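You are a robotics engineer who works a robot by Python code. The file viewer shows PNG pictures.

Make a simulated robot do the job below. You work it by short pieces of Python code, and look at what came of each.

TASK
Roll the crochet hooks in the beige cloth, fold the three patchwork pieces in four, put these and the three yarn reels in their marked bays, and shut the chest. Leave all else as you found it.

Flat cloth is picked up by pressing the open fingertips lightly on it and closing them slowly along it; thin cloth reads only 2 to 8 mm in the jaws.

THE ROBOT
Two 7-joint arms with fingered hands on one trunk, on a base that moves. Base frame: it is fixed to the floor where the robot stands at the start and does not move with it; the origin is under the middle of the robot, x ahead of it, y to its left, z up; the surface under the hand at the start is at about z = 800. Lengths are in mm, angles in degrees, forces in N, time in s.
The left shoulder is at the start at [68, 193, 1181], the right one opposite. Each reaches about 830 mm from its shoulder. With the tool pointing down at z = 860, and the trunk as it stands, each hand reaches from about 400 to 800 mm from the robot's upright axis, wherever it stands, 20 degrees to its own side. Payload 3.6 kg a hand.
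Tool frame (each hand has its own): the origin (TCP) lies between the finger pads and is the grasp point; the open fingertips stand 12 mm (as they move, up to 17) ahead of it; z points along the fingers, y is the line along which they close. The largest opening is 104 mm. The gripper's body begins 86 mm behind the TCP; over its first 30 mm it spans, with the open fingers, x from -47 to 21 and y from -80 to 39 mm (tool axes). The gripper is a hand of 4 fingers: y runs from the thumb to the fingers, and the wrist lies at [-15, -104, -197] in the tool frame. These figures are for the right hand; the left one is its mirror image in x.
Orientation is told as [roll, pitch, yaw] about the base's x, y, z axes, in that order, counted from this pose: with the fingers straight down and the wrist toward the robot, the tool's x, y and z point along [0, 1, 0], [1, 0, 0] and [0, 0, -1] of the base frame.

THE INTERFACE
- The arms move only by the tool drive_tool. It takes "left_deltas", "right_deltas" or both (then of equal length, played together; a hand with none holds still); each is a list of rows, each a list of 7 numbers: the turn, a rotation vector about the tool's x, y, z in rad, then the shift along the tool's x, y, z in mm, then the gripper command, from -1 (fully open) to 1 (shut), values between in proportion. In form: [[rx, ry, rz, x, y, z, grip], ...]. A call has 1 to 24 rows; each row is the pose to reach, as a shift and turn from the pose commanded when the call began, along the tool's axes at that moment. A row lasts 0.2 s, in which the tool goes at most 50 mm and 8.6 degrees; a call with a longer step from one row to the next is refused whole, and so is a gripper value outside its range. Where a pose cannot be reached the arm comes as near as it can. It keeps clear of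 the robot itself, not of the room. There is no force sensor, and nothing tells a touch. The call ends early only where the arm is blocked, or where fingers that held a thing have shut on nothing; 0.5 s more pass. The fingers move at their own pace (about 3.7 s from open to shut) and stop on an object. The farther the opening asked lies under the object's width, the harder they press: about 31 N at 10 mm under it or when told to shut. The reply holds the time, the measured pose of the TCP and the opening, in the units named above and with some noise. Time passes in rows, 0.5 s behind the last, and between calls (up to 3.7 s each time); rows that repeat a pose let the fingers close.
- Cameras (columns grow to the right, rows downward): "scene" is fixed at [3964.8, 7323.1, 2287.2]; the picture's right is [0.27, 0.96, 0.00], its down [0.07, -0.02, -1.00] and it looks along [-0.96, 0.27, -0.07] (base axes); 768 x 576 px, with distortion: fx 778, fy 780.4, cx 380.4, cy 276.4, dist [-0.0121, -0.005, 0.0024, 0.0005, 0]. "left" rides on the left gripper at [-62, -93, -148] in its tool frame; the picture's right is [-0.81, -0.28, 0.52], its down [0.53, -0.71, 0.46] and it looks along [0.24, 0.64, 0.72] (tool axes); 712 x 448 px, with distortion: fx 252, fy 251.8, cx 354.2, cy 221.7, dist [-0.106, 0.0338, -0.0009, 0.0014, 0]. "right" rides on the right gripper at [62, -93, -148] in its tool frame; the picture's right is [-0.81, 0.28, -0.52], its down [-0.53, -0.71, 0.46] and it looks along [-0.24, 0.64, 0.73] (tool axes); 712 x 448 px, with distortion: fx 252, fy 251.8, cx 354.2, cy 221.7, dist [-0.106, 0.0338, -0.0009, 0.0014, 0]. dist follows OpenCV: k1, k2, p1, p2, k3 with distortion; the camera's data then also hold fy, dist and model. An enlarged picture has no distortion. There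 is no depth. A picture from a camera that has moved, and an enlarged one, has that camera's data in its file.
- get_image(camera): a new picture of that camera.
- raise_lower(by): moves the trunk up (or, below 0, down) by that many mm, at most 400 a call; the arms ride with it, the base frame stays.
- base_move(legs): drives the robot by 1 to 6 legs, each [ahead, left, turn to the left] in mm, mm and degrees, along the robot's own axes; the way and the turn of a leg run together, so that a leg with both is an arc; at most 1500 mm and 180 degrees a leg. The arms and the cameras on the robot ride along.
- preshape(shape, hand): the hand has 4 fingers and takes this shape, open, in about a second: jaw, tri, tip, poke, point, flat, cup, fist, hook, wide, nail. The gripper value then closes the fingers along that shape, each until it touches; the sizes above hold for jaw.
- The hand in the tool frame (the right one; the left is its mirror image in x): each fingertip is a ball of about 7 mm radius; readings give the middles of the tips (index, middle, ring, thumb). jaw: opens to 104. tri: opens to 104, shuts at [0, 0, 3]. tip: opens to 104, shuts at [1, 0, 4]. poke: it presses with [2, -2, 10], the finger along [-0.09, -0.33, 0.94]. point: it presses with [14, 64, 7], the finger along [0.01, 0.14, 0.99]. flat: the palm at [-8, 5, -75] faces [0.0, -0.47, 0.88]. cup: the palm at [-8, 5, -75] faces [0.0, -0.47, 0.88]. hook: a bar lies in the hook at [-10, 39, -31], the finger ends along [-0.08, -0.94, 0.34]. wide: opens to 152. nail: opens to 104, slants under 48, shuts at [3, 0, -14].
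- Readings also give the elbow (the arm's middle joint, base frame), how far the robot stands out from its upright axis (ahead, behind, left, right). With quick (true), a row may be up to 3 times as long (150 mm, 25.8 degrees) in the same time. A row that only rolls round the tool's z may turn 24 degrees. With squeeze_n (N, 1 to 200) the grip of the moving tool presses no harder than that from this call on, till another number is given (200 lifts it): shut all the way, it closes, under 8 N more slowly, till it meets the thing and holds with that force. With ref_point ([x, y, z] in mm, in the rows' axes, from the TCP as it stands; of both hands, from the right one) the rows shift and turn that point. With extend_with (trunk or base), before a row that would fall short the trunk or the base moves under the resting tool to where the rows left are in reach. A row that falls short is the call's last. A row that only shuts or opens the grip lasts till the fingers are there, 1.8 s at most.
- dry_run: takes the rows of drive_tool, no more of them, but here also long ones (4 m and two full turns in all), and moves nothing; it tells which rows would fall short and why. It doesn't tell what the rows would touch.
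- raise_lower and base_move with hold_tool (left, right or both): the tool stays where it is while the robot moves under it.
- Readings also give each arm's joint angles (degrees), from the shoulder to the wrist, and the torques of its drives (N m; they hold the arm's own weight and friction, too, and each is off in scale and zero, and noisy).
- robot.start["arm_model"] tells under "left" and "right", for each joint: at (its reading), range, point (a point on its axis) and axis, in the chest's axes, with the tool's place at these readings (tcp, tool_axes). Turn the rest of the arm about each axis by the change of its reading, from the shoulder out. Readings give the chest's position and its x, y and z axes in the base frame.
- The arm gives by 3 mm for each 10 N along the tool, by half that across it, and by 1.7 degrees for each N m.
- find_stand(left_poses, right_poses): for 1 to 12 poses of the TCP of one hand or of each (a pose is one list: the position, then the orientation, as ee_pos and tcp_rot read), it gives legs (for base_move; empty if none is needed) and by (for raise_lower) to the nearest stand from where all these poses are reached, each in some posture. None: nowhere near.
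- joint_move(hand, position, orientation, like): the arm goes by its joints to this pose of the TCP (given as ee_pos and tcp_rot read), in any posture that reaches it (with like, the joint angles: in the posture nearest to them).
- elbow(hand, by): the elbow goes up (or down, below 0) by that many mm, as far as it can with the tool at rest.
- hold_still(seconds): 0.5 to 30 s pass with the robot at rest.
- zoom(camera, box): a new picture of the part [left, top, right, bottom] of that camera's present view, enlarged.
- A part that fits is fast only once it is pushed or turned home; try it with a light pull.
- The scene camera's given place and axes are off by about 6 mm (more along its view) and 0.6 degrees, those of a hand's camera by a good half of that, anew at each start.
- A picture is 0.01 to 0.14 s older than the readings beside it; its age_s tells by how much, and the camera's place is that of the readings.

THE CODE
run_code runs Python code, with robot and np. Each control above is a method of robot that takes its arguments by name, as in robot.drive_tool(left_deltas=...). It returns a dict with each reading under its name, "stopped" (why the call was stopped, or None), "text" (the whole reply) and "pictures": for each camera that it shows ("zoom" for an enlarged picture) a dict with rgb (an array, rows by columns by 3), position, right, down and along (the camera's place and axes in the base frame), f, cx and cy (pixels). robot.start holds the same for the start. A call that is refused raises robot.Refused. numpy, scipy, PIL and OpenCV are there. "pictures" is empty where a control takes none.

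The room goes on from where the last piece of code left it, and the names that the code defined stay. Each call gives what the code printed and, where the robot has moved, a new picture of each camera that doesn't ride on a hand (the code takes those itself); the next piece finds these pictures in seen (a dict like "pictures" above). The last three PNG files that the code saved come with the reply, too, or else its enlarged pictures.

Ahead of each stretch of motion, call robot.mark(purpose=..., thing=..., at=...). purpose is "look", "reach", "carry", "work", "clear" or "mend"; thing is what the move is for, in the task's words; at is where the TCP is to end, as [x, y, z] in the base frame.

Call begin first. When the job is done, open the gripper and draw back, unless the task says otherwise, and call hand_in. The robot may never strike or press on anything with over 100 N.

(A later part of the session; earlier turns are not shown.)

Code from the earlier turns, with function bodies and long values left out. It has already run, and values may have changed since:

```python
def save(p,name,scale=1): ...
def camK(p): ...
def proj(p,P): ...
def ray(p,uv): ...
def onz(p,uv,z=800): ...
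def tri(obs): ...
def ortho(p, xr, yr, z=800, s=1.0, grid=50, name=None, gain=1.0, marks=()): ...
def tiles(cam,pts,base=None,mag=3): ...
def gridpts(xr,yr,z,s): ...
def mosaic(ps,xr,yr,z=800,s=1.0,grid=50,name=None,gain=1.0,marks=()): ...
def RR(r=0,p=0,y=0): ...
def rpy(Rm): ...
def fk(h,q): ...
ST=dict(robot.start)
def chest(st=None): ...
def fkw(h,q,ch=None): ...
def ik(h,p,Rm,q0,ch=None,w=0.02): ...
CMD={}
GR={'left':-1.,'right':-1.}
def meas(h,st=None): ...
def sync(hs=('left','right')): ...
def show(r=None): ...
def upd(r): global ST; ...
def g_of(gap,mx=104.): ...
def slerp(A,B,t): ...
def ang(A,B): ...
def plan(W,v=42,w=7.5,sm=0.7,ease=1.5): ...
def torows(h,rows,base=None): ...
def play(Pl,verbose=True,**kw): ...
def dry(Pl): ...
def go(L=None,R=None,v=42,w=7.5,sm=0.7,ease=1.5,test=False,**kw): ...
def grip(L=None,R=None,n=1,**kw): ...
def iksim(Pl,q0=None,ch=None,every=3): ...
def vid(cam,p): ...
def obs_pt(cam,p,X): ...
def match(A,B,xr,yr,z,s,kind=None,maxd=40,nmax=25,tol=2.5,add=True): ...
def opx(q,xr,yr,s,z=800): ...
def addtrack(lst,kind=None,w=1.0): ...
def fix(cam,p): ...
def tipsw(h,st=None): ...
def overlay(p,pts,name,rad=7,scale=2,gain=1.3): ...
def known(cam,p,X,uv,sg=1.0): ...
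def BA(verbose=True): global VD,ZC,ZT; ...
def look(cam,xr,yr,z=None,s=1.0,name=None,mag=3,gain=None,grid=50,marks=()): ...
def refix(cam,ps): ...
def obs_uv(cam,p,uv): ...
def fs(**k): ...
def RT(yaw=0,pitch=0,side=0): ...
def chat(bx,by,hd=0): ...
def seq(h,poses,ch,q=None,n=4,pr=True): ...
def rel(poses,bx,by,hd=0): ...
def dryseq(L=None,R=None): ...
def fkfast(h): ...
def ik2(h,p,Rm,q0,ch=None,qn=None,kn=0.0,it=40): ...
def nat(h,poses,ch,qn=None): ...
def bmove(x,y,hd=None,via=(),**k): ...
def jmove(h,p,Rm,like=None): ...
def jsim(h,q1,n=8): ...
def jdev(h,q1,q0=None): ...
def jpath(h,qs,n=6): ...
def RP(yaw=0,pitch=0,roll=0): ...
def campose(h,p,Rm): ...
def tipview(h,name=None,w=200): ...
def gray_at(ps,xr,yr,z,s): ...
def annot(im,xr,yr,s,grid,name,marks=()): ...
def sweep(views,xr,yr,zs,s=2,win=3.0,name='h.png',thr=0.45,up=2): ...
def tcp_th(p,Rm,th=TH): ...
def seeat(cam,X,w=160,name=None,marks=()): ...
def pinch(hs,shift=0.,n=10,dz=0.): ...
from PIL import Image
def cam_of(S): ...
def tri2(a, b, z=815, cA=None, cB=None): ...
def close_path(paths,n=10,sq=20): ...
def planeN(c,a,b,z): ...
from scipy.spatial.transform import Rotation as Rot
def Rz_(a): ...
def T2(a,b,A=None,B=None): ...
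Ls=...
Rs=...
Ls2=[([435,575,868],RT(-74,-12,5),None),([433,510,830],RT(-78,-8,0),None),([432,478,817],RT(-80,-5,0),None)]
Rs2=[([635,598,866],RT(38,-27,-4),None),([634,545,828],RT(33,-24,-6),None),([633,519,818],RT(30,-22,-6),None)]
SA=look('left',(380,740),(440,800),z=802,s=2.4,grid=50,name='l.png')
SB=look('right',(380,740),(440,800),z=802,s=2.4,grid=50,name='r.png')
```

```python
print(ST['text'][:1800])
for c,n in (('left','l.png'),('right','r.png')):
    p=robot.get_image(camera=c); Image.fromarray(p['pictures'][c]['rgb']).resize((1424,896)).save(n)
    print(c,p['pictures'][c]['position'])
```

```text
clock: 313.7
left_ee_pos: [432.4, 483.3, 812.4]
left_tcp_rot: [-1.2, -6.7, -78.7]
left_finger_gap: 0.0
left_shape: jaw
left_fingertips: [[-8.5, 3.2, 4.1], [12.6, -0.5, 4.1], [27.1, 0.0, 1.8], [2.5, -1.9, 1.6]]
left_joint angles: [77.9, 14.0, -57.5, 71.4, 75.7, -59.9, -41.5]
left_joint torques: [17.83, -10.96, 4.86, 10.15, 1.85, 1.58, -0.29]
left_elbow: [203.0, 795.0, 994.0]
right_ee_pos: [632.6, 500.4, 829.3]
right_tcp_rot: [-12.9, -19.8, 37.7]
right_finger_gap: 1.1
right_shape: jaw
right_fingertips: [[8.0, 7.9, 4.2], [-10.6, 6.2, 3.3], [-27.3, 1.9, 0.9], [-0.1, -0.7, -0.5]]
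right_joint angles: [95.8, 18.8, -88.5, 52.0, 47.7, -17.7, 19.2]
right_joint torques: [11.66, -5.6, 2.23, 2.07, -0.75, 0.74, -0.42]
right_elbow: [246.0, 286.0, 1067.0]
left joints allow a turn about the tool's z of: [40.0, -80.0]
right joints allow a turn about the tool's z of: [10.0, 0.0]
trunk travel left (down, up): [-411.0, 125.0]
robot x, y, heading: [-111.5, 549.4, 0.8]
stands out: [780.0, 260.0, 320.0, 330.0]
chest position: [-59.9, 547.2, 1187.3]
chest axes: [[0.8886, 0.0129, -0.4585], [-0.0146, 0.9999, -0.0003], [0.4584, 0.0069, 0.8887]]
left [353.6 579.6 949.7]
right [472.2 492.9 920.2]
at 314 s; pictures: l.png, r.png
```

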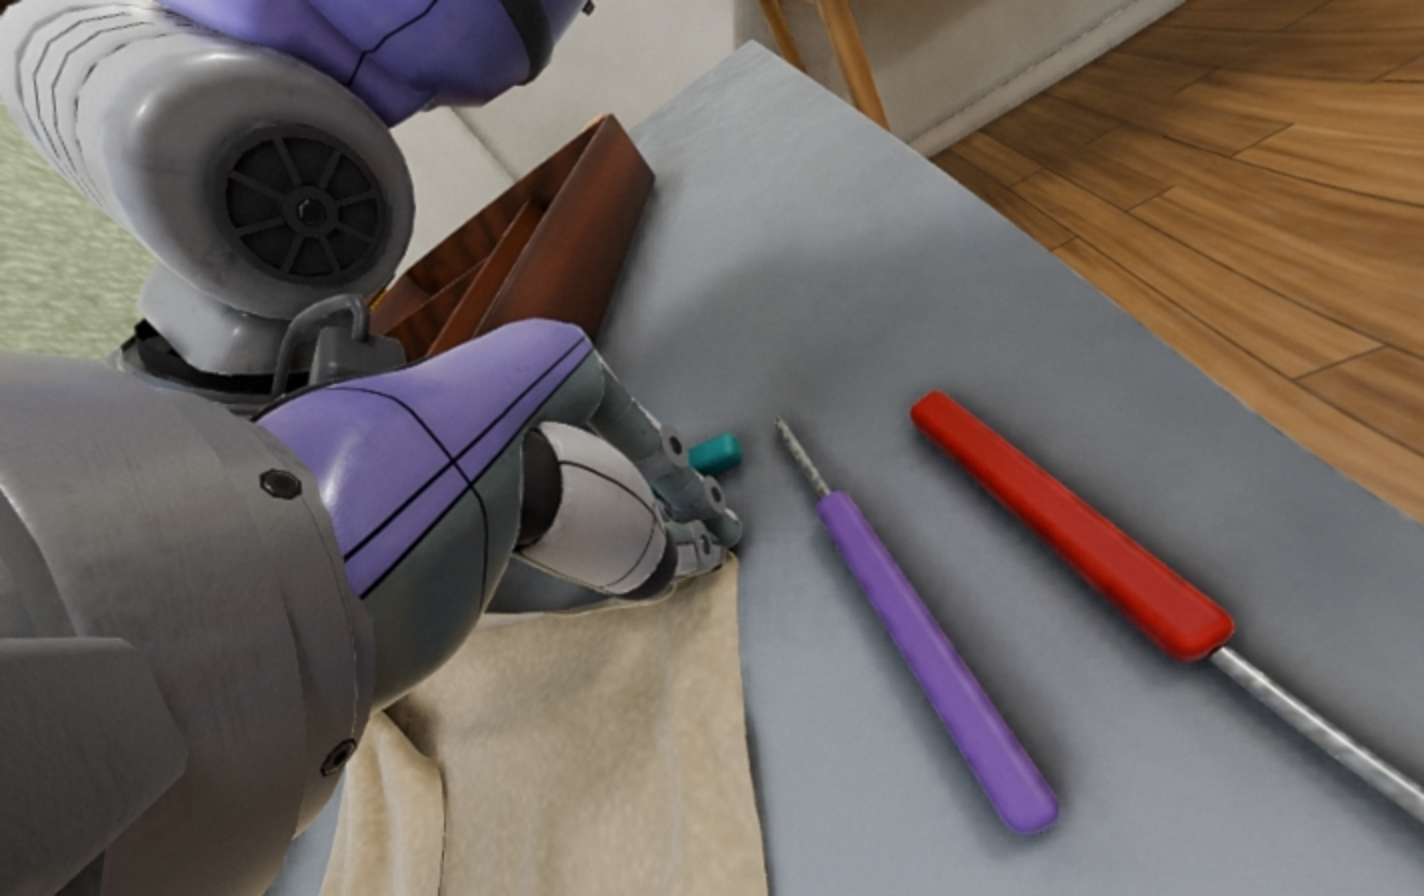

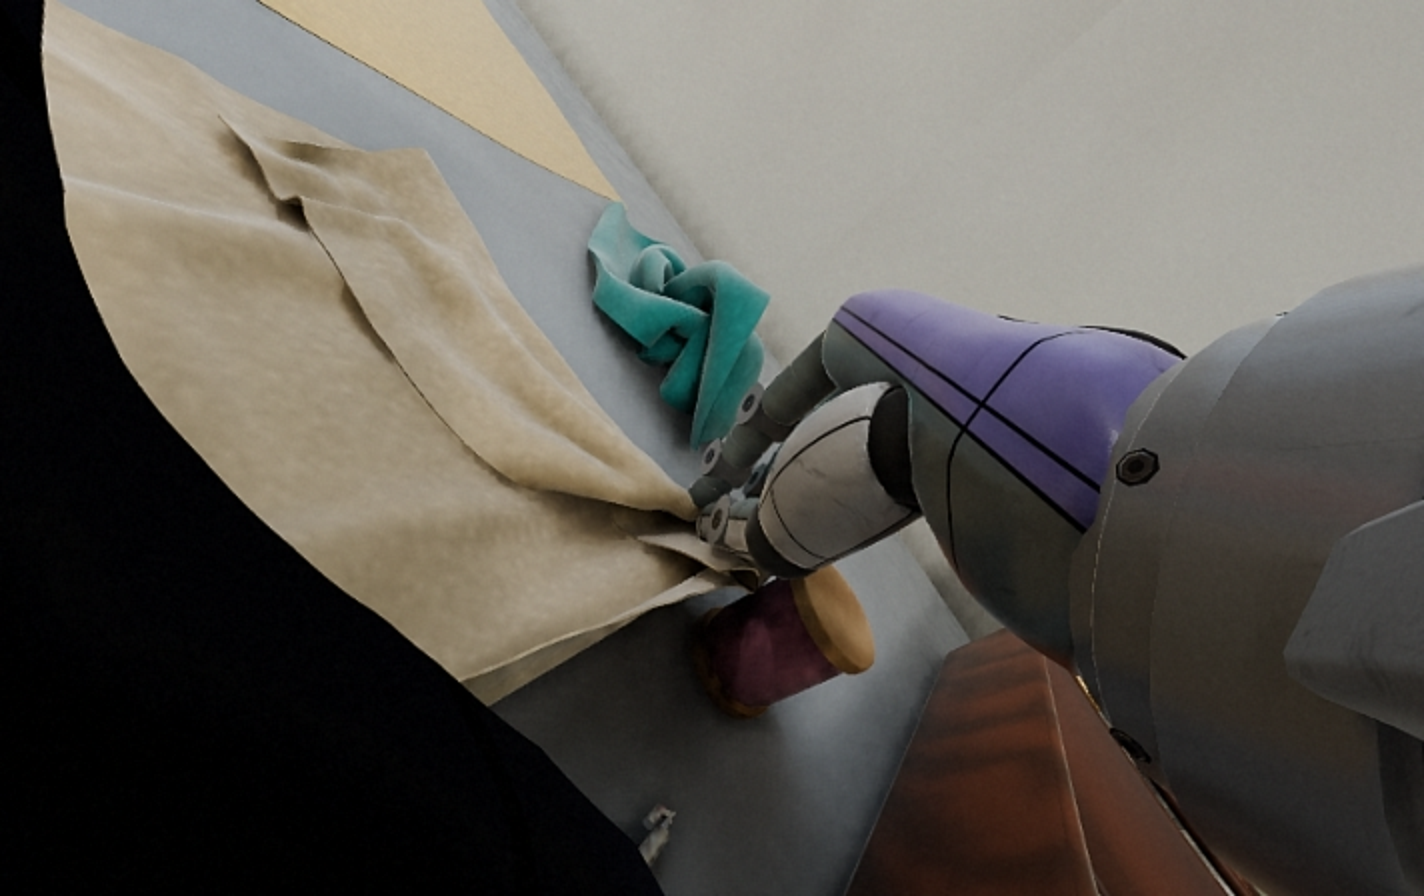

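```python
robot.mark(purpose='mend',thing='hands touching: ease them apart',at=[425,495,816])
mL=meas('left'); mR=meas('right'); print(mL[0],mR[0])
go(L=[(mL[0]+np.array([0,1,3]),RT(-79,-10,3),None)],R=[(mR[0]+np.array([0,6,2]),Rz_(6)@mR[1],None)],v=14,w=8,ease=1.0)
show(); print(ST['left_joint torques'],ST['right_joint torques'])
```

```text
[432.4 483.3 812.4] [632.6 500.4 829.3]
NOTE ["left joints allow a turn about the tool's z of: [60.0, -100.0]", "right joints allow a turn about the tool's z of: [0.0, 0.0]"]
left rows 3 at [433.  484.5 815.6] [3.3, -9.7, -79.1] err [0.6 0.2 0.2] 0.4 gap 0.0 q [76, 17, -58, 77, 74, -55, -41]
right rows 3 at [632.1 506.5 832.4] [-13.2, -20.3, 43.4] err [-0.5  0.1  1.1] 0.7 gap 1.1 q [102, 18, -102, 50, 72, -9, 4]
t 315.7 stopped None base [-111.5, 549.4, 0.8] chest [-59.3, 547.0, 1187.7] bow 27.3
  left [433.0, 484.5, 815.6] [3.3, -9.7, -79.1] gap 0.0 jaw q [76.1, 17.2, -58.5, 77.0, 74.3, -54.7, -41.4] elb [195.0, 812.0, 989.0]
  right [632.1, 506.5, 832.4] [-13.2, -20.3, 43.4] gap 1.1 jaw q [101.7, 18.1, -102.4, 49.8, 72.0, -9.3, 4.3] elb [255.0, 289.0, 1091.0]
[14.52, -1.36, 4.55, 4.02, 0.48, 0.29, 0.02] [18.35, -0.34, 6.25, -0.28, -0.07, 0.97, 0.05]
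at 316 s; pictures: scene
```

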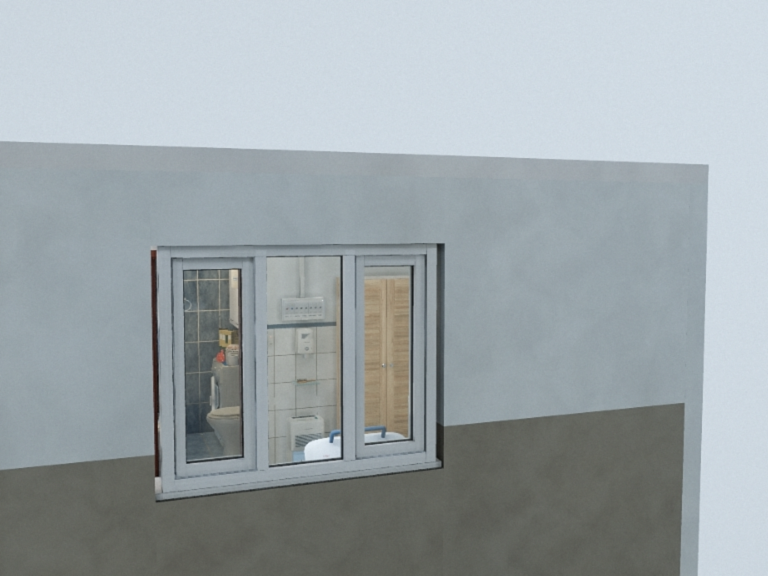

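```python
from scipy.spatial.transform import Slerp
def hand_pts(h,p,Rm,gap=40):
    s=1 if h=='right' else -1; o=(gap+15)/2
    caps=[((62,-93,-148),(20,-80,-160),22),((-12,15,-75),(-12,-60,-140),36),((-12,-60,-140),(-15,-104,-197),42),
          ((6,45,-65),(6,o+22,-25),11),((-28,45,-65),(-28,o+22,-25),11),((6,o+22,-25),(6,o,3),10),((-28,o+22,-25),(-28,o,0),10),((0,-45,-65),(0,-o,3),15)]
    P=[];r=[]
    for a,b,rr in caps:
        for t in np.linspace(0,1,5):
            q=np.array(a)*(1-t)+np.array(b)*t; q=q*np.array([s,1,1]); P.append(np.array(p)+Rm@q); r.append(rr)
    return np.array(P),np.array(r)
def hh(pl,Rl,pr,Rr,gl=40,gr=40):
    A,ra=hand_pts('left',pl,Rl,gl); B,rb=hand_pts('right',pr,Rr,gr)
    return float((np.linalg.norm(A[:,None]-B[None],axis=2)-ra[:,None]-rb[None]).min())
def path_of(h,W,n=6):
    p0,R0=CMD[h]; out=[]
    for w in W:
        p1=p0 if w[0] is None else np.array(w[0],float); R1=R0 if w[1] is None else w[1]
        sl=Slerp([0,1],Rot.from_matrix([R0,R1]))
        for t in np.linspace(0,1,n+1)[1:]: out.append((p0*(1-t)+p1*t,sl(t).as_matrix()))
        p0,R0=p1,R1
    return out
def hhpath(L=None,R=None):
    n=len(L or R); L=L or [(None,None,None)]*n; R=R or [(None,None,None)]*n
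    return [round(hh(*a,*b)) for a,b in zip(path_of('left',L),path_of('right',R))]
_go=globals().get('_go',go)
def go(L=None,R=None,clear=12,**k):
    c=hhpath(L,R); c0=hh(*CMD['left'],*CMD['right'])
    if min(c)<min(clear,c0-1):
        print('HANDS TOO NEAR',c)
        if not k.get('test'): raise RuntimeError('hands too near')
    elif k.get('test') or min(c)<30: print('hand clearance',min(c))
    return _go(L=L,R=R,**k)
print('at contact',hh(*mL,*mR),'now',hh(*CMD['left'],*CMD['right']))
robot.mark(purpose='clear',thing='beige cloth',at=[450,660,890])
grip(L=g_of(22),n=2)
go(L=[([428,492,845],RT(-78,-14,3),None),([425,590,890],RT(-55,-20,0),g_of(40)),([450,660,890],RT(-30,-25,0),g_of(44))],v=[12,26,22],w=7)
show()
SA=look('left',(380,740),(440,800),z=802,s=2.4,grid=50,name='l.png')
SB=look('right',(380,740),(440,800),z=802,s=2.4,grid=50,name='r.png')
HZ=sweep([SA,SB],(480,700),(460,760),np.arange(795,850,0.8),s=1.8,win=3)
```

```text
at contact -24.014618830563542 now -13.893376998341914
NOTE ["left joints allow a turn about the tool's z of: [60.0, -100.0]"]
left rows 2 at [432.8 484.5 815.7] [3.3, -9.7, -79.1] err [0.4 0.2 0.3] 0.4 gap 21.3 q [76, 17, -58, 77, 74, -55, -41]
HANDS TOO NEAR [-16, -18, -19, -19, -19, -18, -19, -10, 3, 18, 30, 46, 57, 68, 81, 94, 108, 122]
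Traceback (most recent call last):
  File "code134", line 36, in <module>
    go(L=[([428,492,845],RT(-78,-14,3),None),([425,590,890],RT(-55,-20,0),g_of(40)),([450,660,890],RT(-30,-25,0),g_of(44))],v=[12,26,22],w=7)
    ~~^^^^^^^^^^^^^^^^^^^^^^^^^^^^^^^^^^^^^^^^^^^^^^^^^^^^^^^^^^^^^^^^^^^^^^^^^^^^^^^^^^^^^^^^^^^^^^^^^^^^^^^^^^^^^^^^^^^^^^^^^^^^^^^^^^^^^^^
  File "code134", line 30, in go
    if not k.get('test'): raise RuntimeError('hands too near')
                          ^^^^^^^^^^^^^^^^^^^^^^^^^^^^^^^^^^^^
RuntimeError: hands too near
at 317 s; pictures: scene
```

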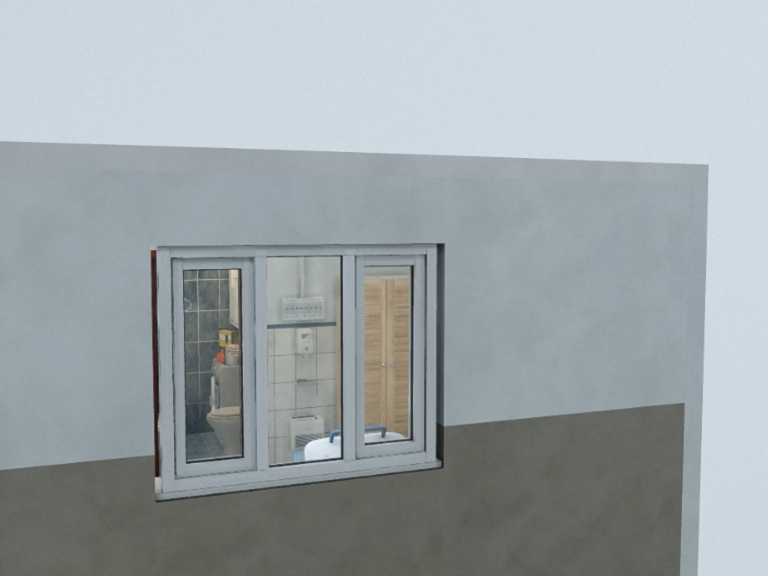

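```python
W=[([424,490,830],RT(-79,-14,13),None),([410,530,855],RT(-72,-18,12),None),([425,600,890],RT(-52,-20,4),g_of(40)),([450,660,890],RT(-30,-25,0),g_of(44))]
print(hhpath(L=W))
go(L=W,v=[9,20,26,22],w=7)
show()
SA=look('left',(380,740),(440,800),z=802,s=2.4,grid=50,name='l.png')
SB=look('right',(380,740),(440,800),z=802,s=2.4,grid=50,name='r.png')
HZ=sweep([SA,SB],(480,700),(460,760),np.arange(795,850,0.8),s=1.8,win=3)
```

```text
[-13, -11, -9, -6, -4, 0, 3, 2, 3, 4, 6, 9, 12, 19, 30, 36, 45, 55, 64, 75, 86, 98, 110, 122]
hand clearance -13
NOTE ["left joints allow a turn about the tool's z of: [210.0, -130.0]"]
left rows 13 at [449.6 659.6 890.4] [0.4, -25.1, -30.0] err [-0.4 -0.4  0.4] 0.4 gap 42.1 q [50, 39, -32, 113, 34, -47, 14]
t 320.3 stopped None base [-111.5, 549.3, 0.8] chest [-59.3, 546.8, 1187.7] bow 27.3
  left [449.6, 659.6, 890.4] [0.4, -25.1, -30.0] gap 42.1 jaw q [50.4, 39.1, -32.2, 113.2, 34.2, -46.7, 13.7] elb [75.0, 926.0, 956.0]
  right [632.4, 506.1, 832.5] [-13.2, -20.3, 43.9] gap 1.1 jaw q [102.3, 17.9, -103.9, 49.4, 76.7, -8.4, 0.8] elb [256.0, 290.0, 1093.0]
at 320 s; pictures: scene, l.png, r.png, h.png
```

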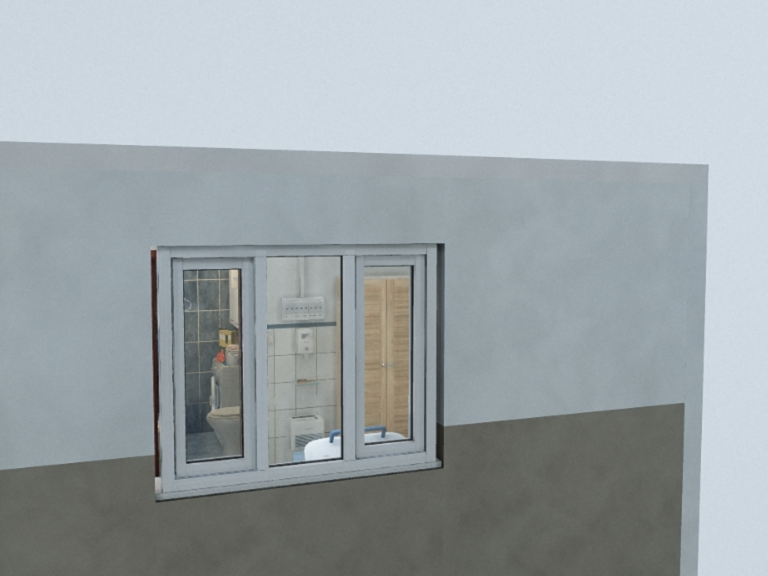

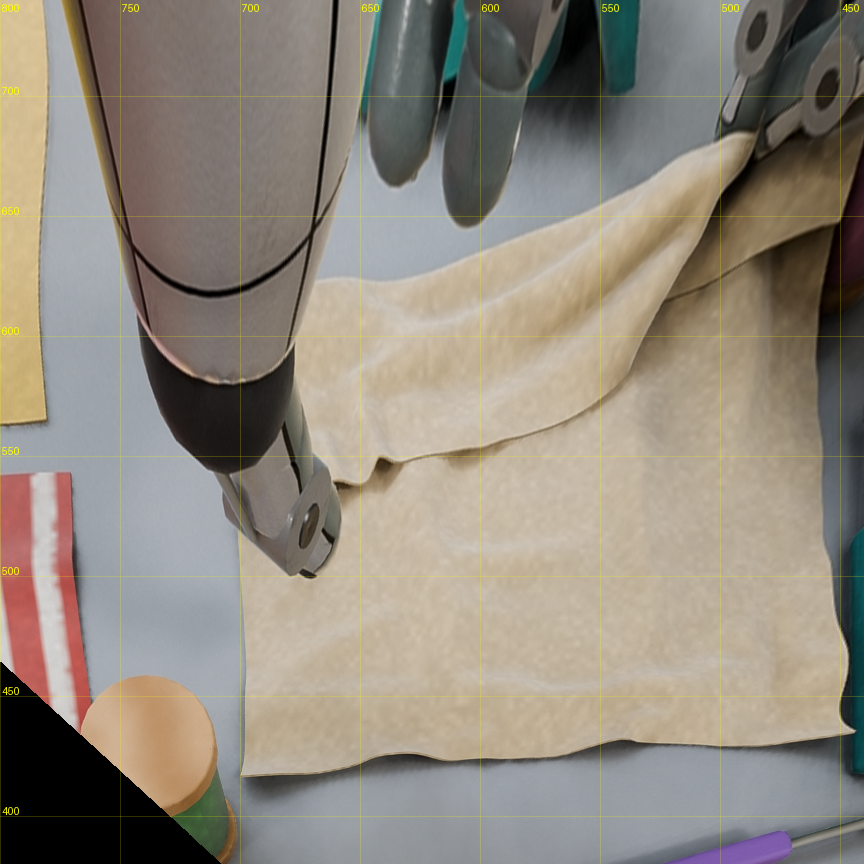

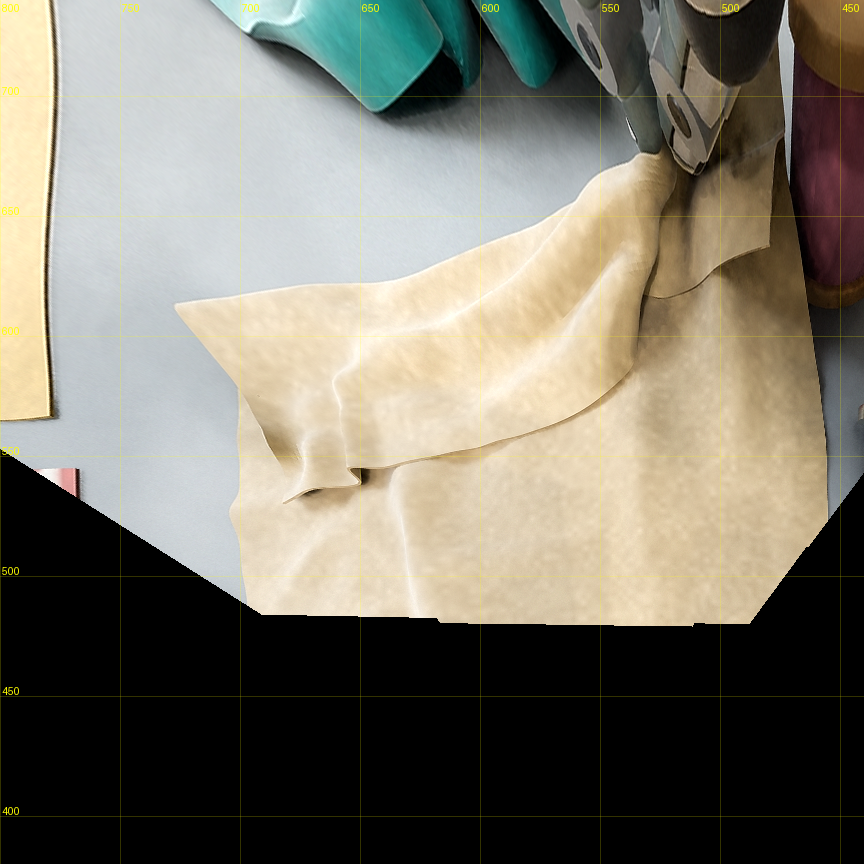

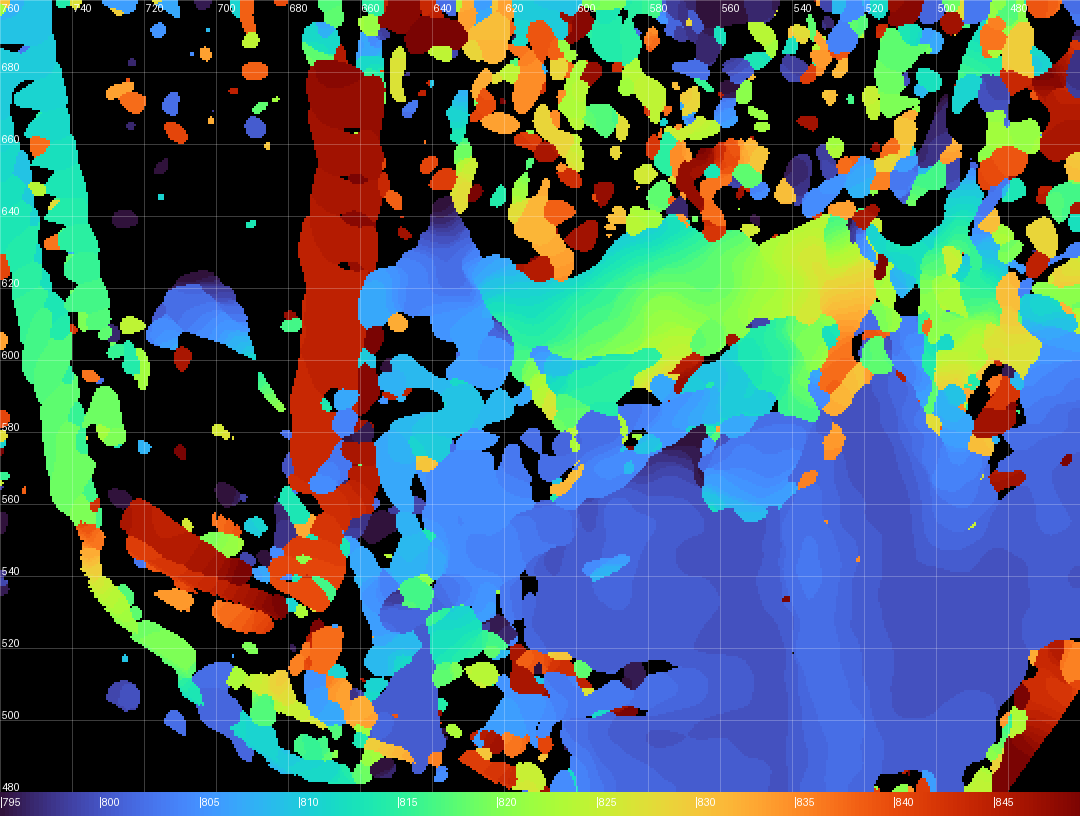

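```python
robot.mark(purpose='clear',thing='beige cloth',at=[540,470,900])
grip(R=g_of(24),n=2)
go(R=[([622,503,868],RT(42,-22,-10),None),([540,470,900],RT(25,-15,0),None)],v=[14,24],w=7)
show()
SA=look('left',(280,740),(400,760),z=802,s=2,grid=50,name='l.png')
SB=look('right',(380,740),(400,760),z=802,s=2.4,grid=50,name='r.png')
HZ=sweep([SA,SB],(480,700),(440,740),np.arange(795,850,0.8),s=1.8,win=3)
```

```text
NOTE ["right joints allow a turn about the tool's z of: [0.0, 0.0]"]
right rows 2 at [632.4 506.3 832.5] [-13.2, -20.3, 43.9] err [-0.2 -0.1  1.2] 0.6 gap 24.0 q [102, 18, -104, 49, 77, -8, 1]
NOTE ["right joints allow a turn about the tool's z of: [140.0, -20.0]"]
right rows 9 at [539.  469.9 900.8] [-0.2, -15.3, 24.9] err [-1.  -0.1  0.8] 0.4 gap 24.3 q [98, 39, -83, 91, 41, -42, 44]
t 323.8 stopped None base [-111.5, 549.4, 0.8] chest [-59.3, 546.9, 1187.8] bow 27.3
  left [449.6, 659.9, 890.3] [0.3, -25.1, -30.0] gap 42.1 jaw q [50.4, 39.1, -32.2, 113.2, 34.3, -46.7, 13.7] elb [75.0, 926.0, 957.0]
  right [539.0, 469.9, 900.8] [-0.2, -15.3, 24.9] gap 24.3 jaw q [97.7, 39.4, -82.6, 91.3, 41.2, -41.5, 44.0] elb [210.0, 183.0, 1095.0]
at 324 s; pictures: scene, l.png, r.png, h.png
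```

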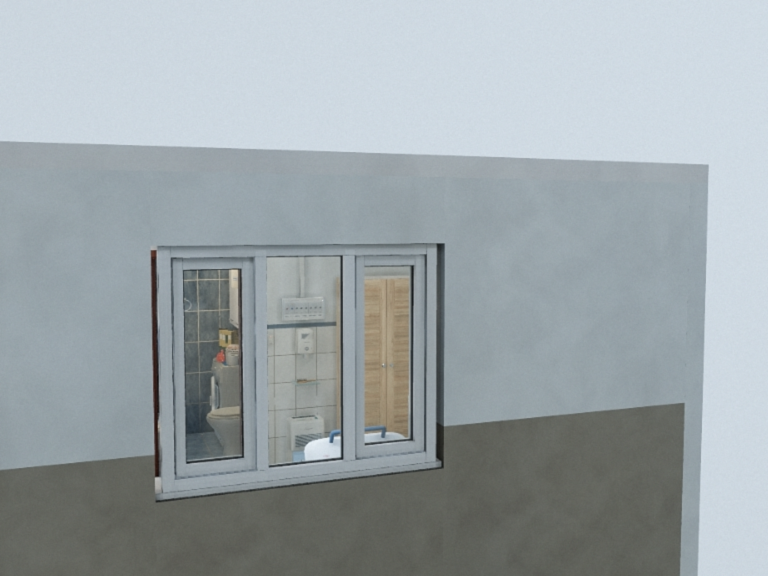

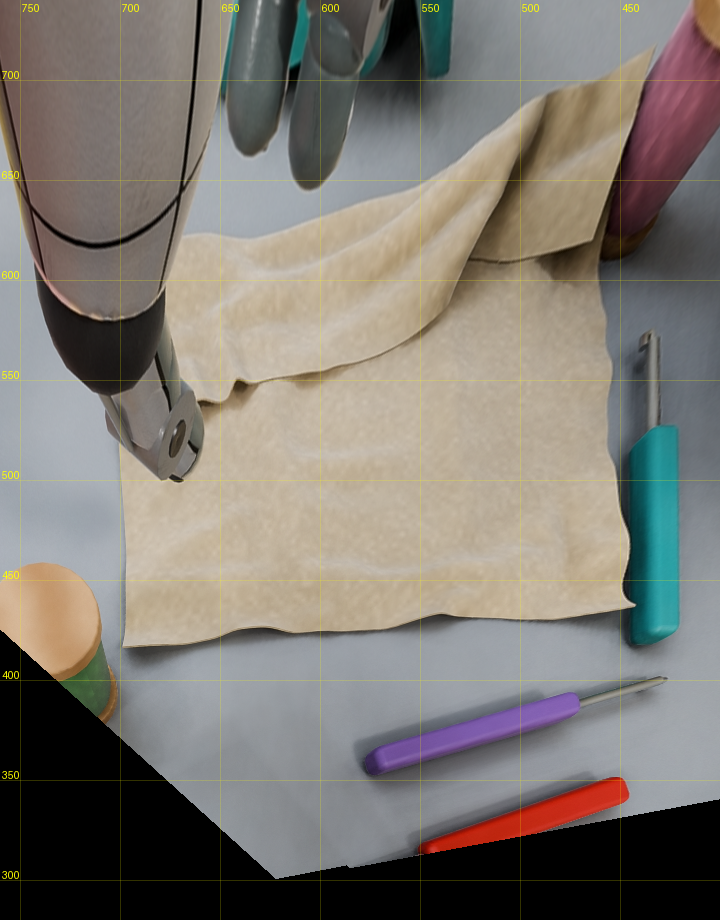

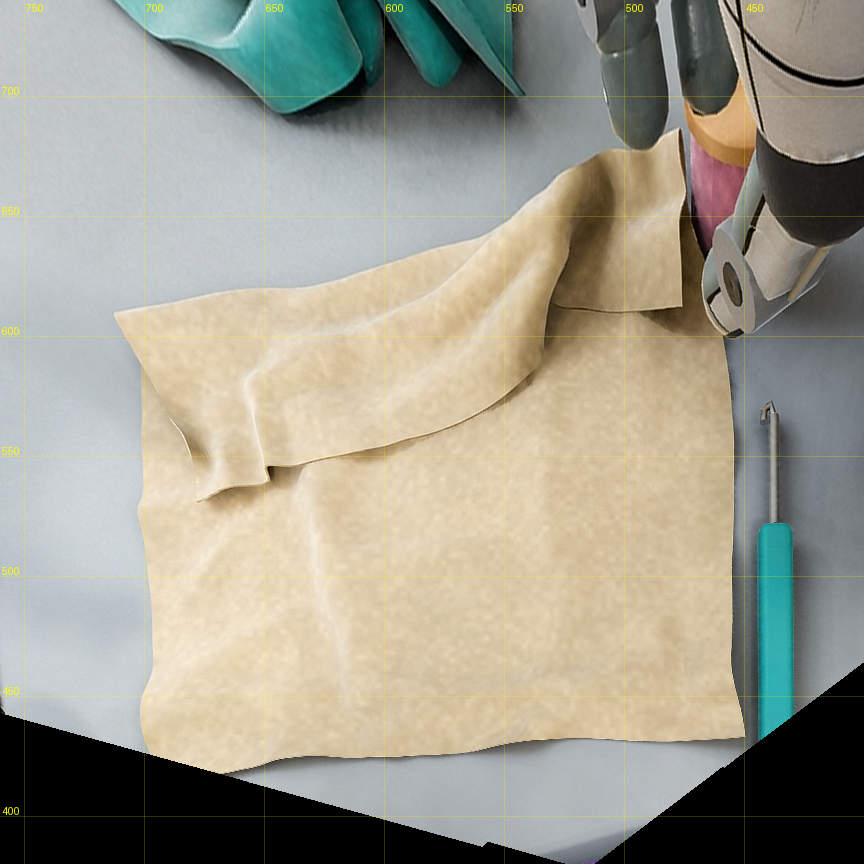

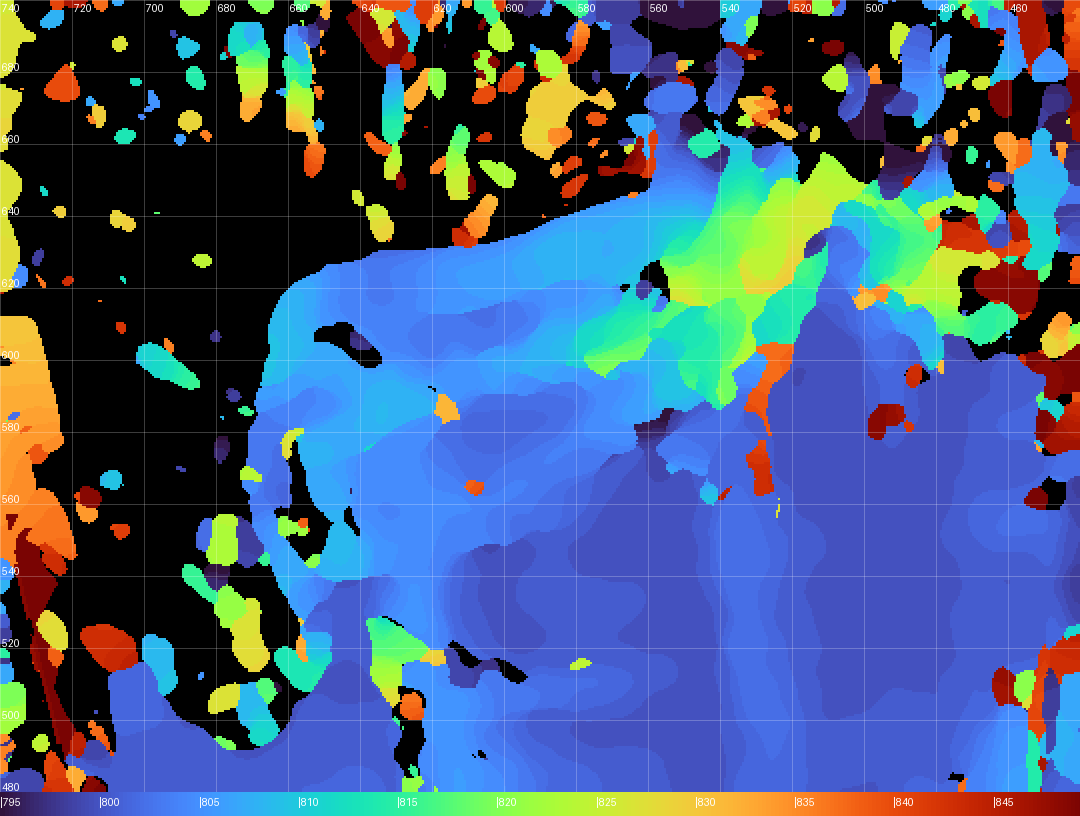

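```python
robot.mark(purpose='reach',thing='teal crochet hook',at=[482,434,794])
upd(robot.preshape(shape='nail',hand='right')); GR['right']=-1.
g=g_of(25)
Ls=[([425,730,915],RT(-38,-22,0),None),([410,790,930],RT(-45,-20,0),None)]
Rs=[([505,445,870],RT(58,-6),g),([482,434,820],RT(90,0),g)]
Pl=go(L=Ls,R=Rs,v=14,w=6,test=True)
dryseq(R=[Rs[0][:2],Rs[1][:2],([482,434,794],RT(90,0)),([485,450,835],RT(85,0)),([520,570,835],RT(15,0)),([528,596,797],RT(4,0)),([400,520,850],RT(10,0)),([326,510,794],RT(17,0)),([513,556,810],RT(4,0)),([377,522,794],RT(16,0))],L=[Ls[1][:2]]*10)
```

```text
hand clearance 161
rows 13
every row is in reach
left fingertips at the last pose, as now bent (base frame): [[425.0, 765.0, 937.0], [437.0, 777.0, 937.0], [449.0, 790.0, 940.0], [391.0, 808.0, 918.0]]
right fingertips at the last pose, as now bent (base frame): [[481.0, 492.0, 818.0], [490.0, 430.0, 867.0], [507.0, 427.0, 875.0], [482.0, 375.0, 818.0]]
every row is in reach
at 326 s; pictures: scene
```

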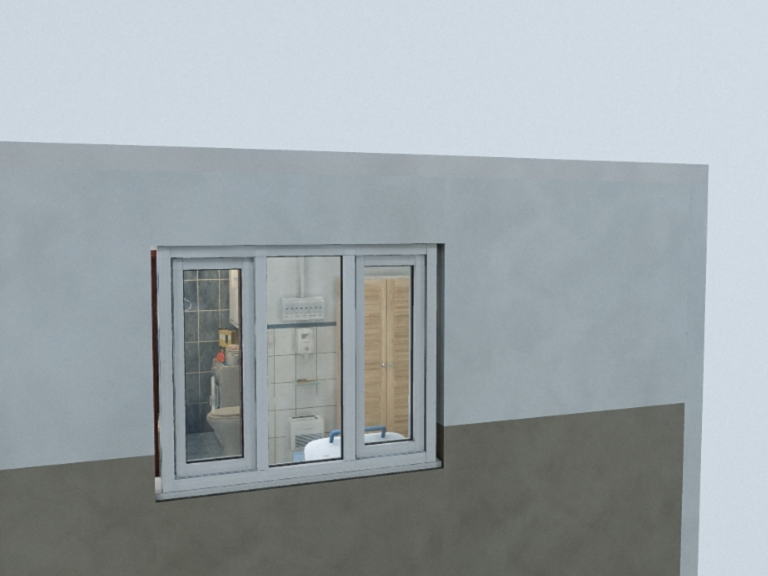

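```python
Rs=[([503,445,870],RT(58,-6),g),([478,434,822],RT(90,0),g)]
go(L=Ls,R=Rs,v=14,w=6); show(); print(tipsw('right').round(1))
SB=look('right',(400,580),(390,510),z=806,s=5,grid=20,name='r.png')
SA=look('left',(280,740),(400,760),z=802,s=2,grid=50,name='l.png')
```

```text
NOTE ["left joints allow a turn about the tool's z of: [160.0, -110.0]", "right joints allow a turn about the tool's z of: [40.0, -30.0]"]
left rows 13 at [409.2 789.7 930.1] [0.4, -20.1, -45.0] err [-0.8 -0.3  0.1] 0.4 gap 42.1 q [52, 66, -28, 108, 92, -42, -28]
right rows 13 at [477.5 434.  822. ] [-0.4, -0.4, 89.9] err [-0.5  0.   0. ] 0.6 gap 25.4 q [97, 31, -82, 58, 113, -64, -75]
t 330.7 stopped None base [-111.5, 549.4, 0.8] chest [-59.3, 546.9, 1187.6] bow 27.3
  left [409.2, 789.7, 930.1] [0.4, -20.1, -45.0] gap 42.1 jaw q [52.0, 66.5, -28.2, 107.9, 92.2, -41.5, -27.9] elb [32.0, 1022.0, 1065.0]
  right [477.5, 434.0, 822.0] [-0.4, -0.4, 89.9] gap 25.4 nail q [96.8, 30.9, -81.9, 57.6, 113.1, -63.8, -74.6] elb [229.0, 223.0, 1083.0]
[[474.6 453.5 835.8]
 [486.8 430.2 869.5]
 [502.9 426.5 876.8]
 [475.4 413.  836.9]]
at 331 s; pictures: scene, r.png, l.png
```

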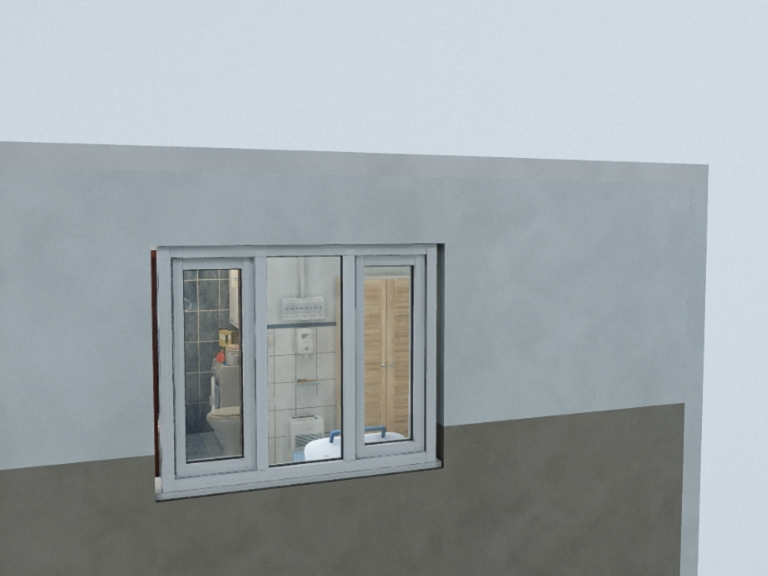

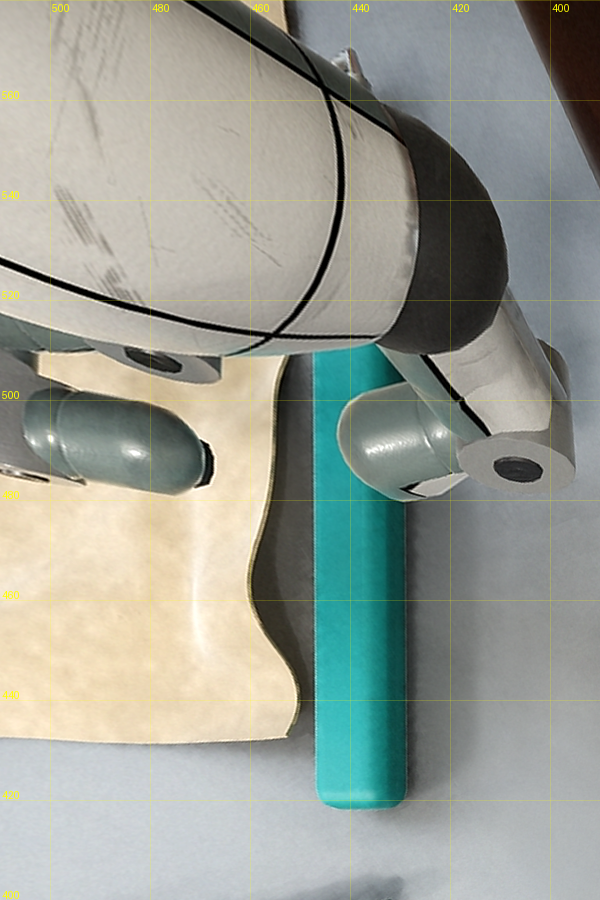

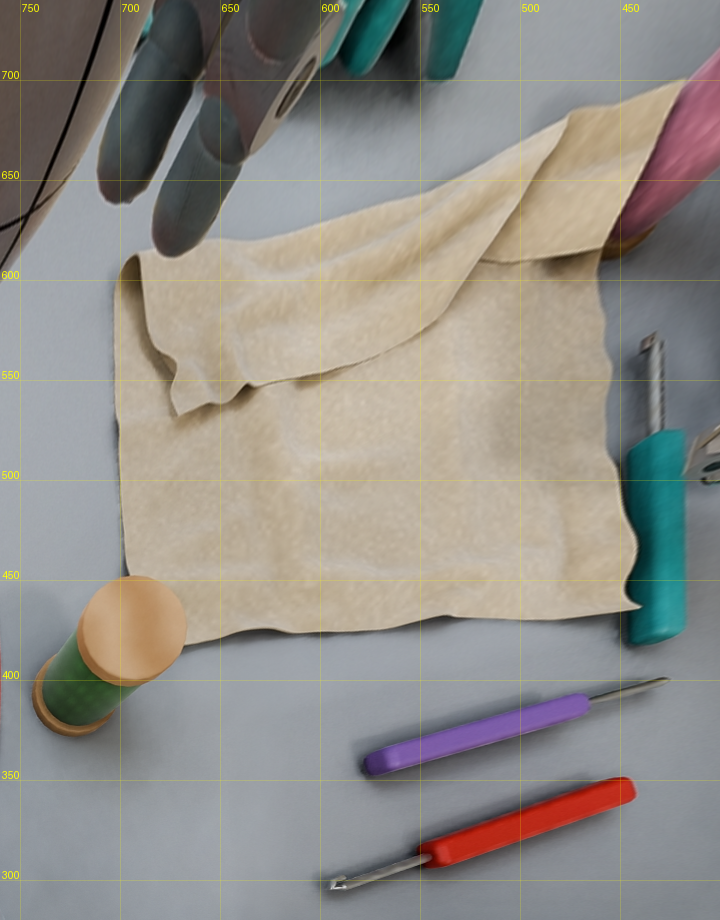

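```python
go(R=[([479,433.5,794.2],RT(90,0),None)],v=8)
close_path({'right':([479,437,794.2],None)},n=3,sq=8)
robot.mark(purpose='carry',thing='teal crochet hook onto the beige cloth',at=[528,594,797])
assert ST['right_finger_gap']>6
go(R=[([479,437,822],RT(90,0),None),([500,520,835],RT(45,0),None),([527,592,820],RT(4,0),None),([527.5,594,800],RT(3.7,0),None)],v=[10,22,20,8],w=8)
print(ST['right_finger_gap'])
SB=look('right',(440,600),(470,700),z=808,s=4,grid=20,name='r.png')
SA=look('left',(440,600),(470,700),z=808,s=4,grid=20,name='l.png')
```

```text
NOTE ["right joints allow a turn about the tool's z of: [40.0, -20.0]"]
right rows 5 at [479.2 433.4 793.9] [-0.3, -0.4, 89.7] err [ 0.2 -0.1 -0.3] 0.6 gap 25.4 q [94, 28, -81, 52, 113, -63, -78]
right [479.5, 437.9, 794.8] gap 11.9 [[2.8, 12.2, -13.7], [-9.6, -3.5, -47.5], [-25.8, -7.1, -54.7], [1.5, -15.1, -13.7]]
NOTE ["right joints allow a turn about the tool's z of: [50.0, -40.0]"]
right rows 18 at [527.6 593.5 800.5] [0.3, -0.2, 3.9] err [ 0.1 -0.5  0.5] 0.4 gap 7.8 q [100, 7, -97, 63, 42, -57, 71]
7.8
at 337 s; pictures: scene, r.png, l.png
```

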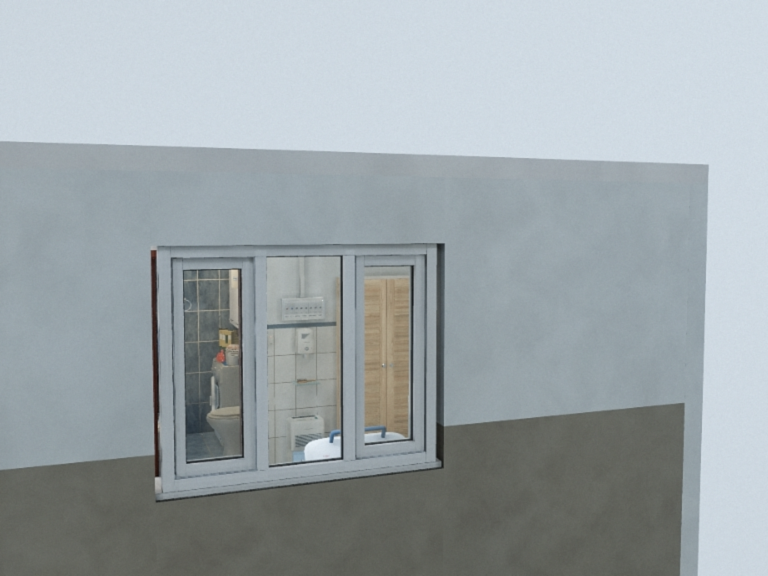

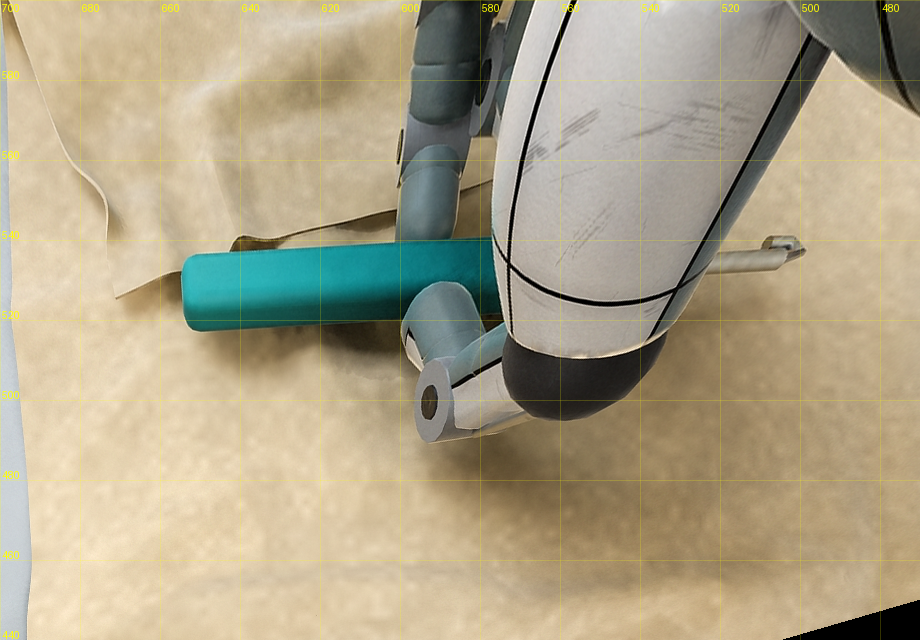

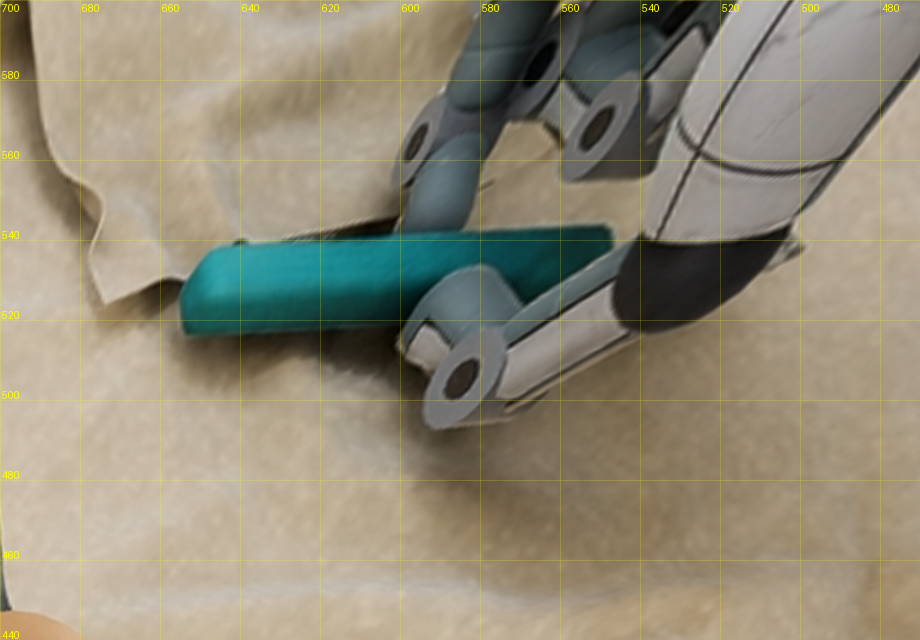

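```python
go(R=[([527,594,798],None,None)],v=5)
grip(R=g_of(25),n=2)
robot.mark(purpose='reach',thing='red crochet hook',at=[329,505,794])
go(R=[([522,590,830],RT(5,0),None),([420,545,850],RT(12,0),None),([329,505,822],RT(17.5,0),None)],v=[14,30,22],w=8)
show(); print(tipsw('right').round(1))
SB=look('right',(280,420),(420,620),z=806,s=5,grid=20,name='r.png')
SA=look('left',(440,600),(470,700),z=808,s=4,grid=20,name='l.png')
```

```text
NOTE ["right joints allow a turn about the tool's z of: [50.0, -40.0]"]
right rows 1 at [527.6 593.6 798.6] [0.3, -0.2, 3.9] err [ 0.6 -0.4  0.6] 0.4 gap 7.8 q [100, 7, -97, 63, 42, -56, 72]
NOTE ["right joints allow a turn about the tool's z of: [50.0, -40.0]"]
right rows 2 at [527.5 593.8 798.6] [0.3, -0.2, 3.9] err [ 0.5 -0.2  0.6] 0.4 gap 24.3 q [100, 7, -97, 63, 42, -56, 72]
NOTE ["right joints allow a turn about the tool's z of: [100.0, -50.0]"]
right rows 13 at [328.9 504.7 821. ] [0.3, -0.2, 17.4] err [-0.1 -0.3 -1. ] 0.4 gap 24.6 q [100, 40, -105, 124, 26, -69, 84]
t 341.9 stopped None base [-111.5, 549.4, 0.8] chest [-59.2, 546.9, 1187.5] bow 27.3
  left [409.5, 789.4, 930.8] [0.4, -20.1, -44.9] gap 42.1 jaw q [52.2, 66.5, -28.2, 107.9, 92.1, -41.6, -27.7] elb [33.0, 1022.0, 1065.0]
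  right [328.9, 504.7, 821.0] [0.3, -0.2, 17.4] gap 24.6 nail q [100.2, 39.8, -104.9, 124.4, 25.8, -69.1, 84.4] elb [208.0, 180.0, 1095.0]
[[347.3 512.9 833.6]
 [327.1 496.  868.1]
 [329.4 478.3 875.9]
 [309.5 500.5 835.7]]
at 342 s; pictures: scene, r.png, l.png
```

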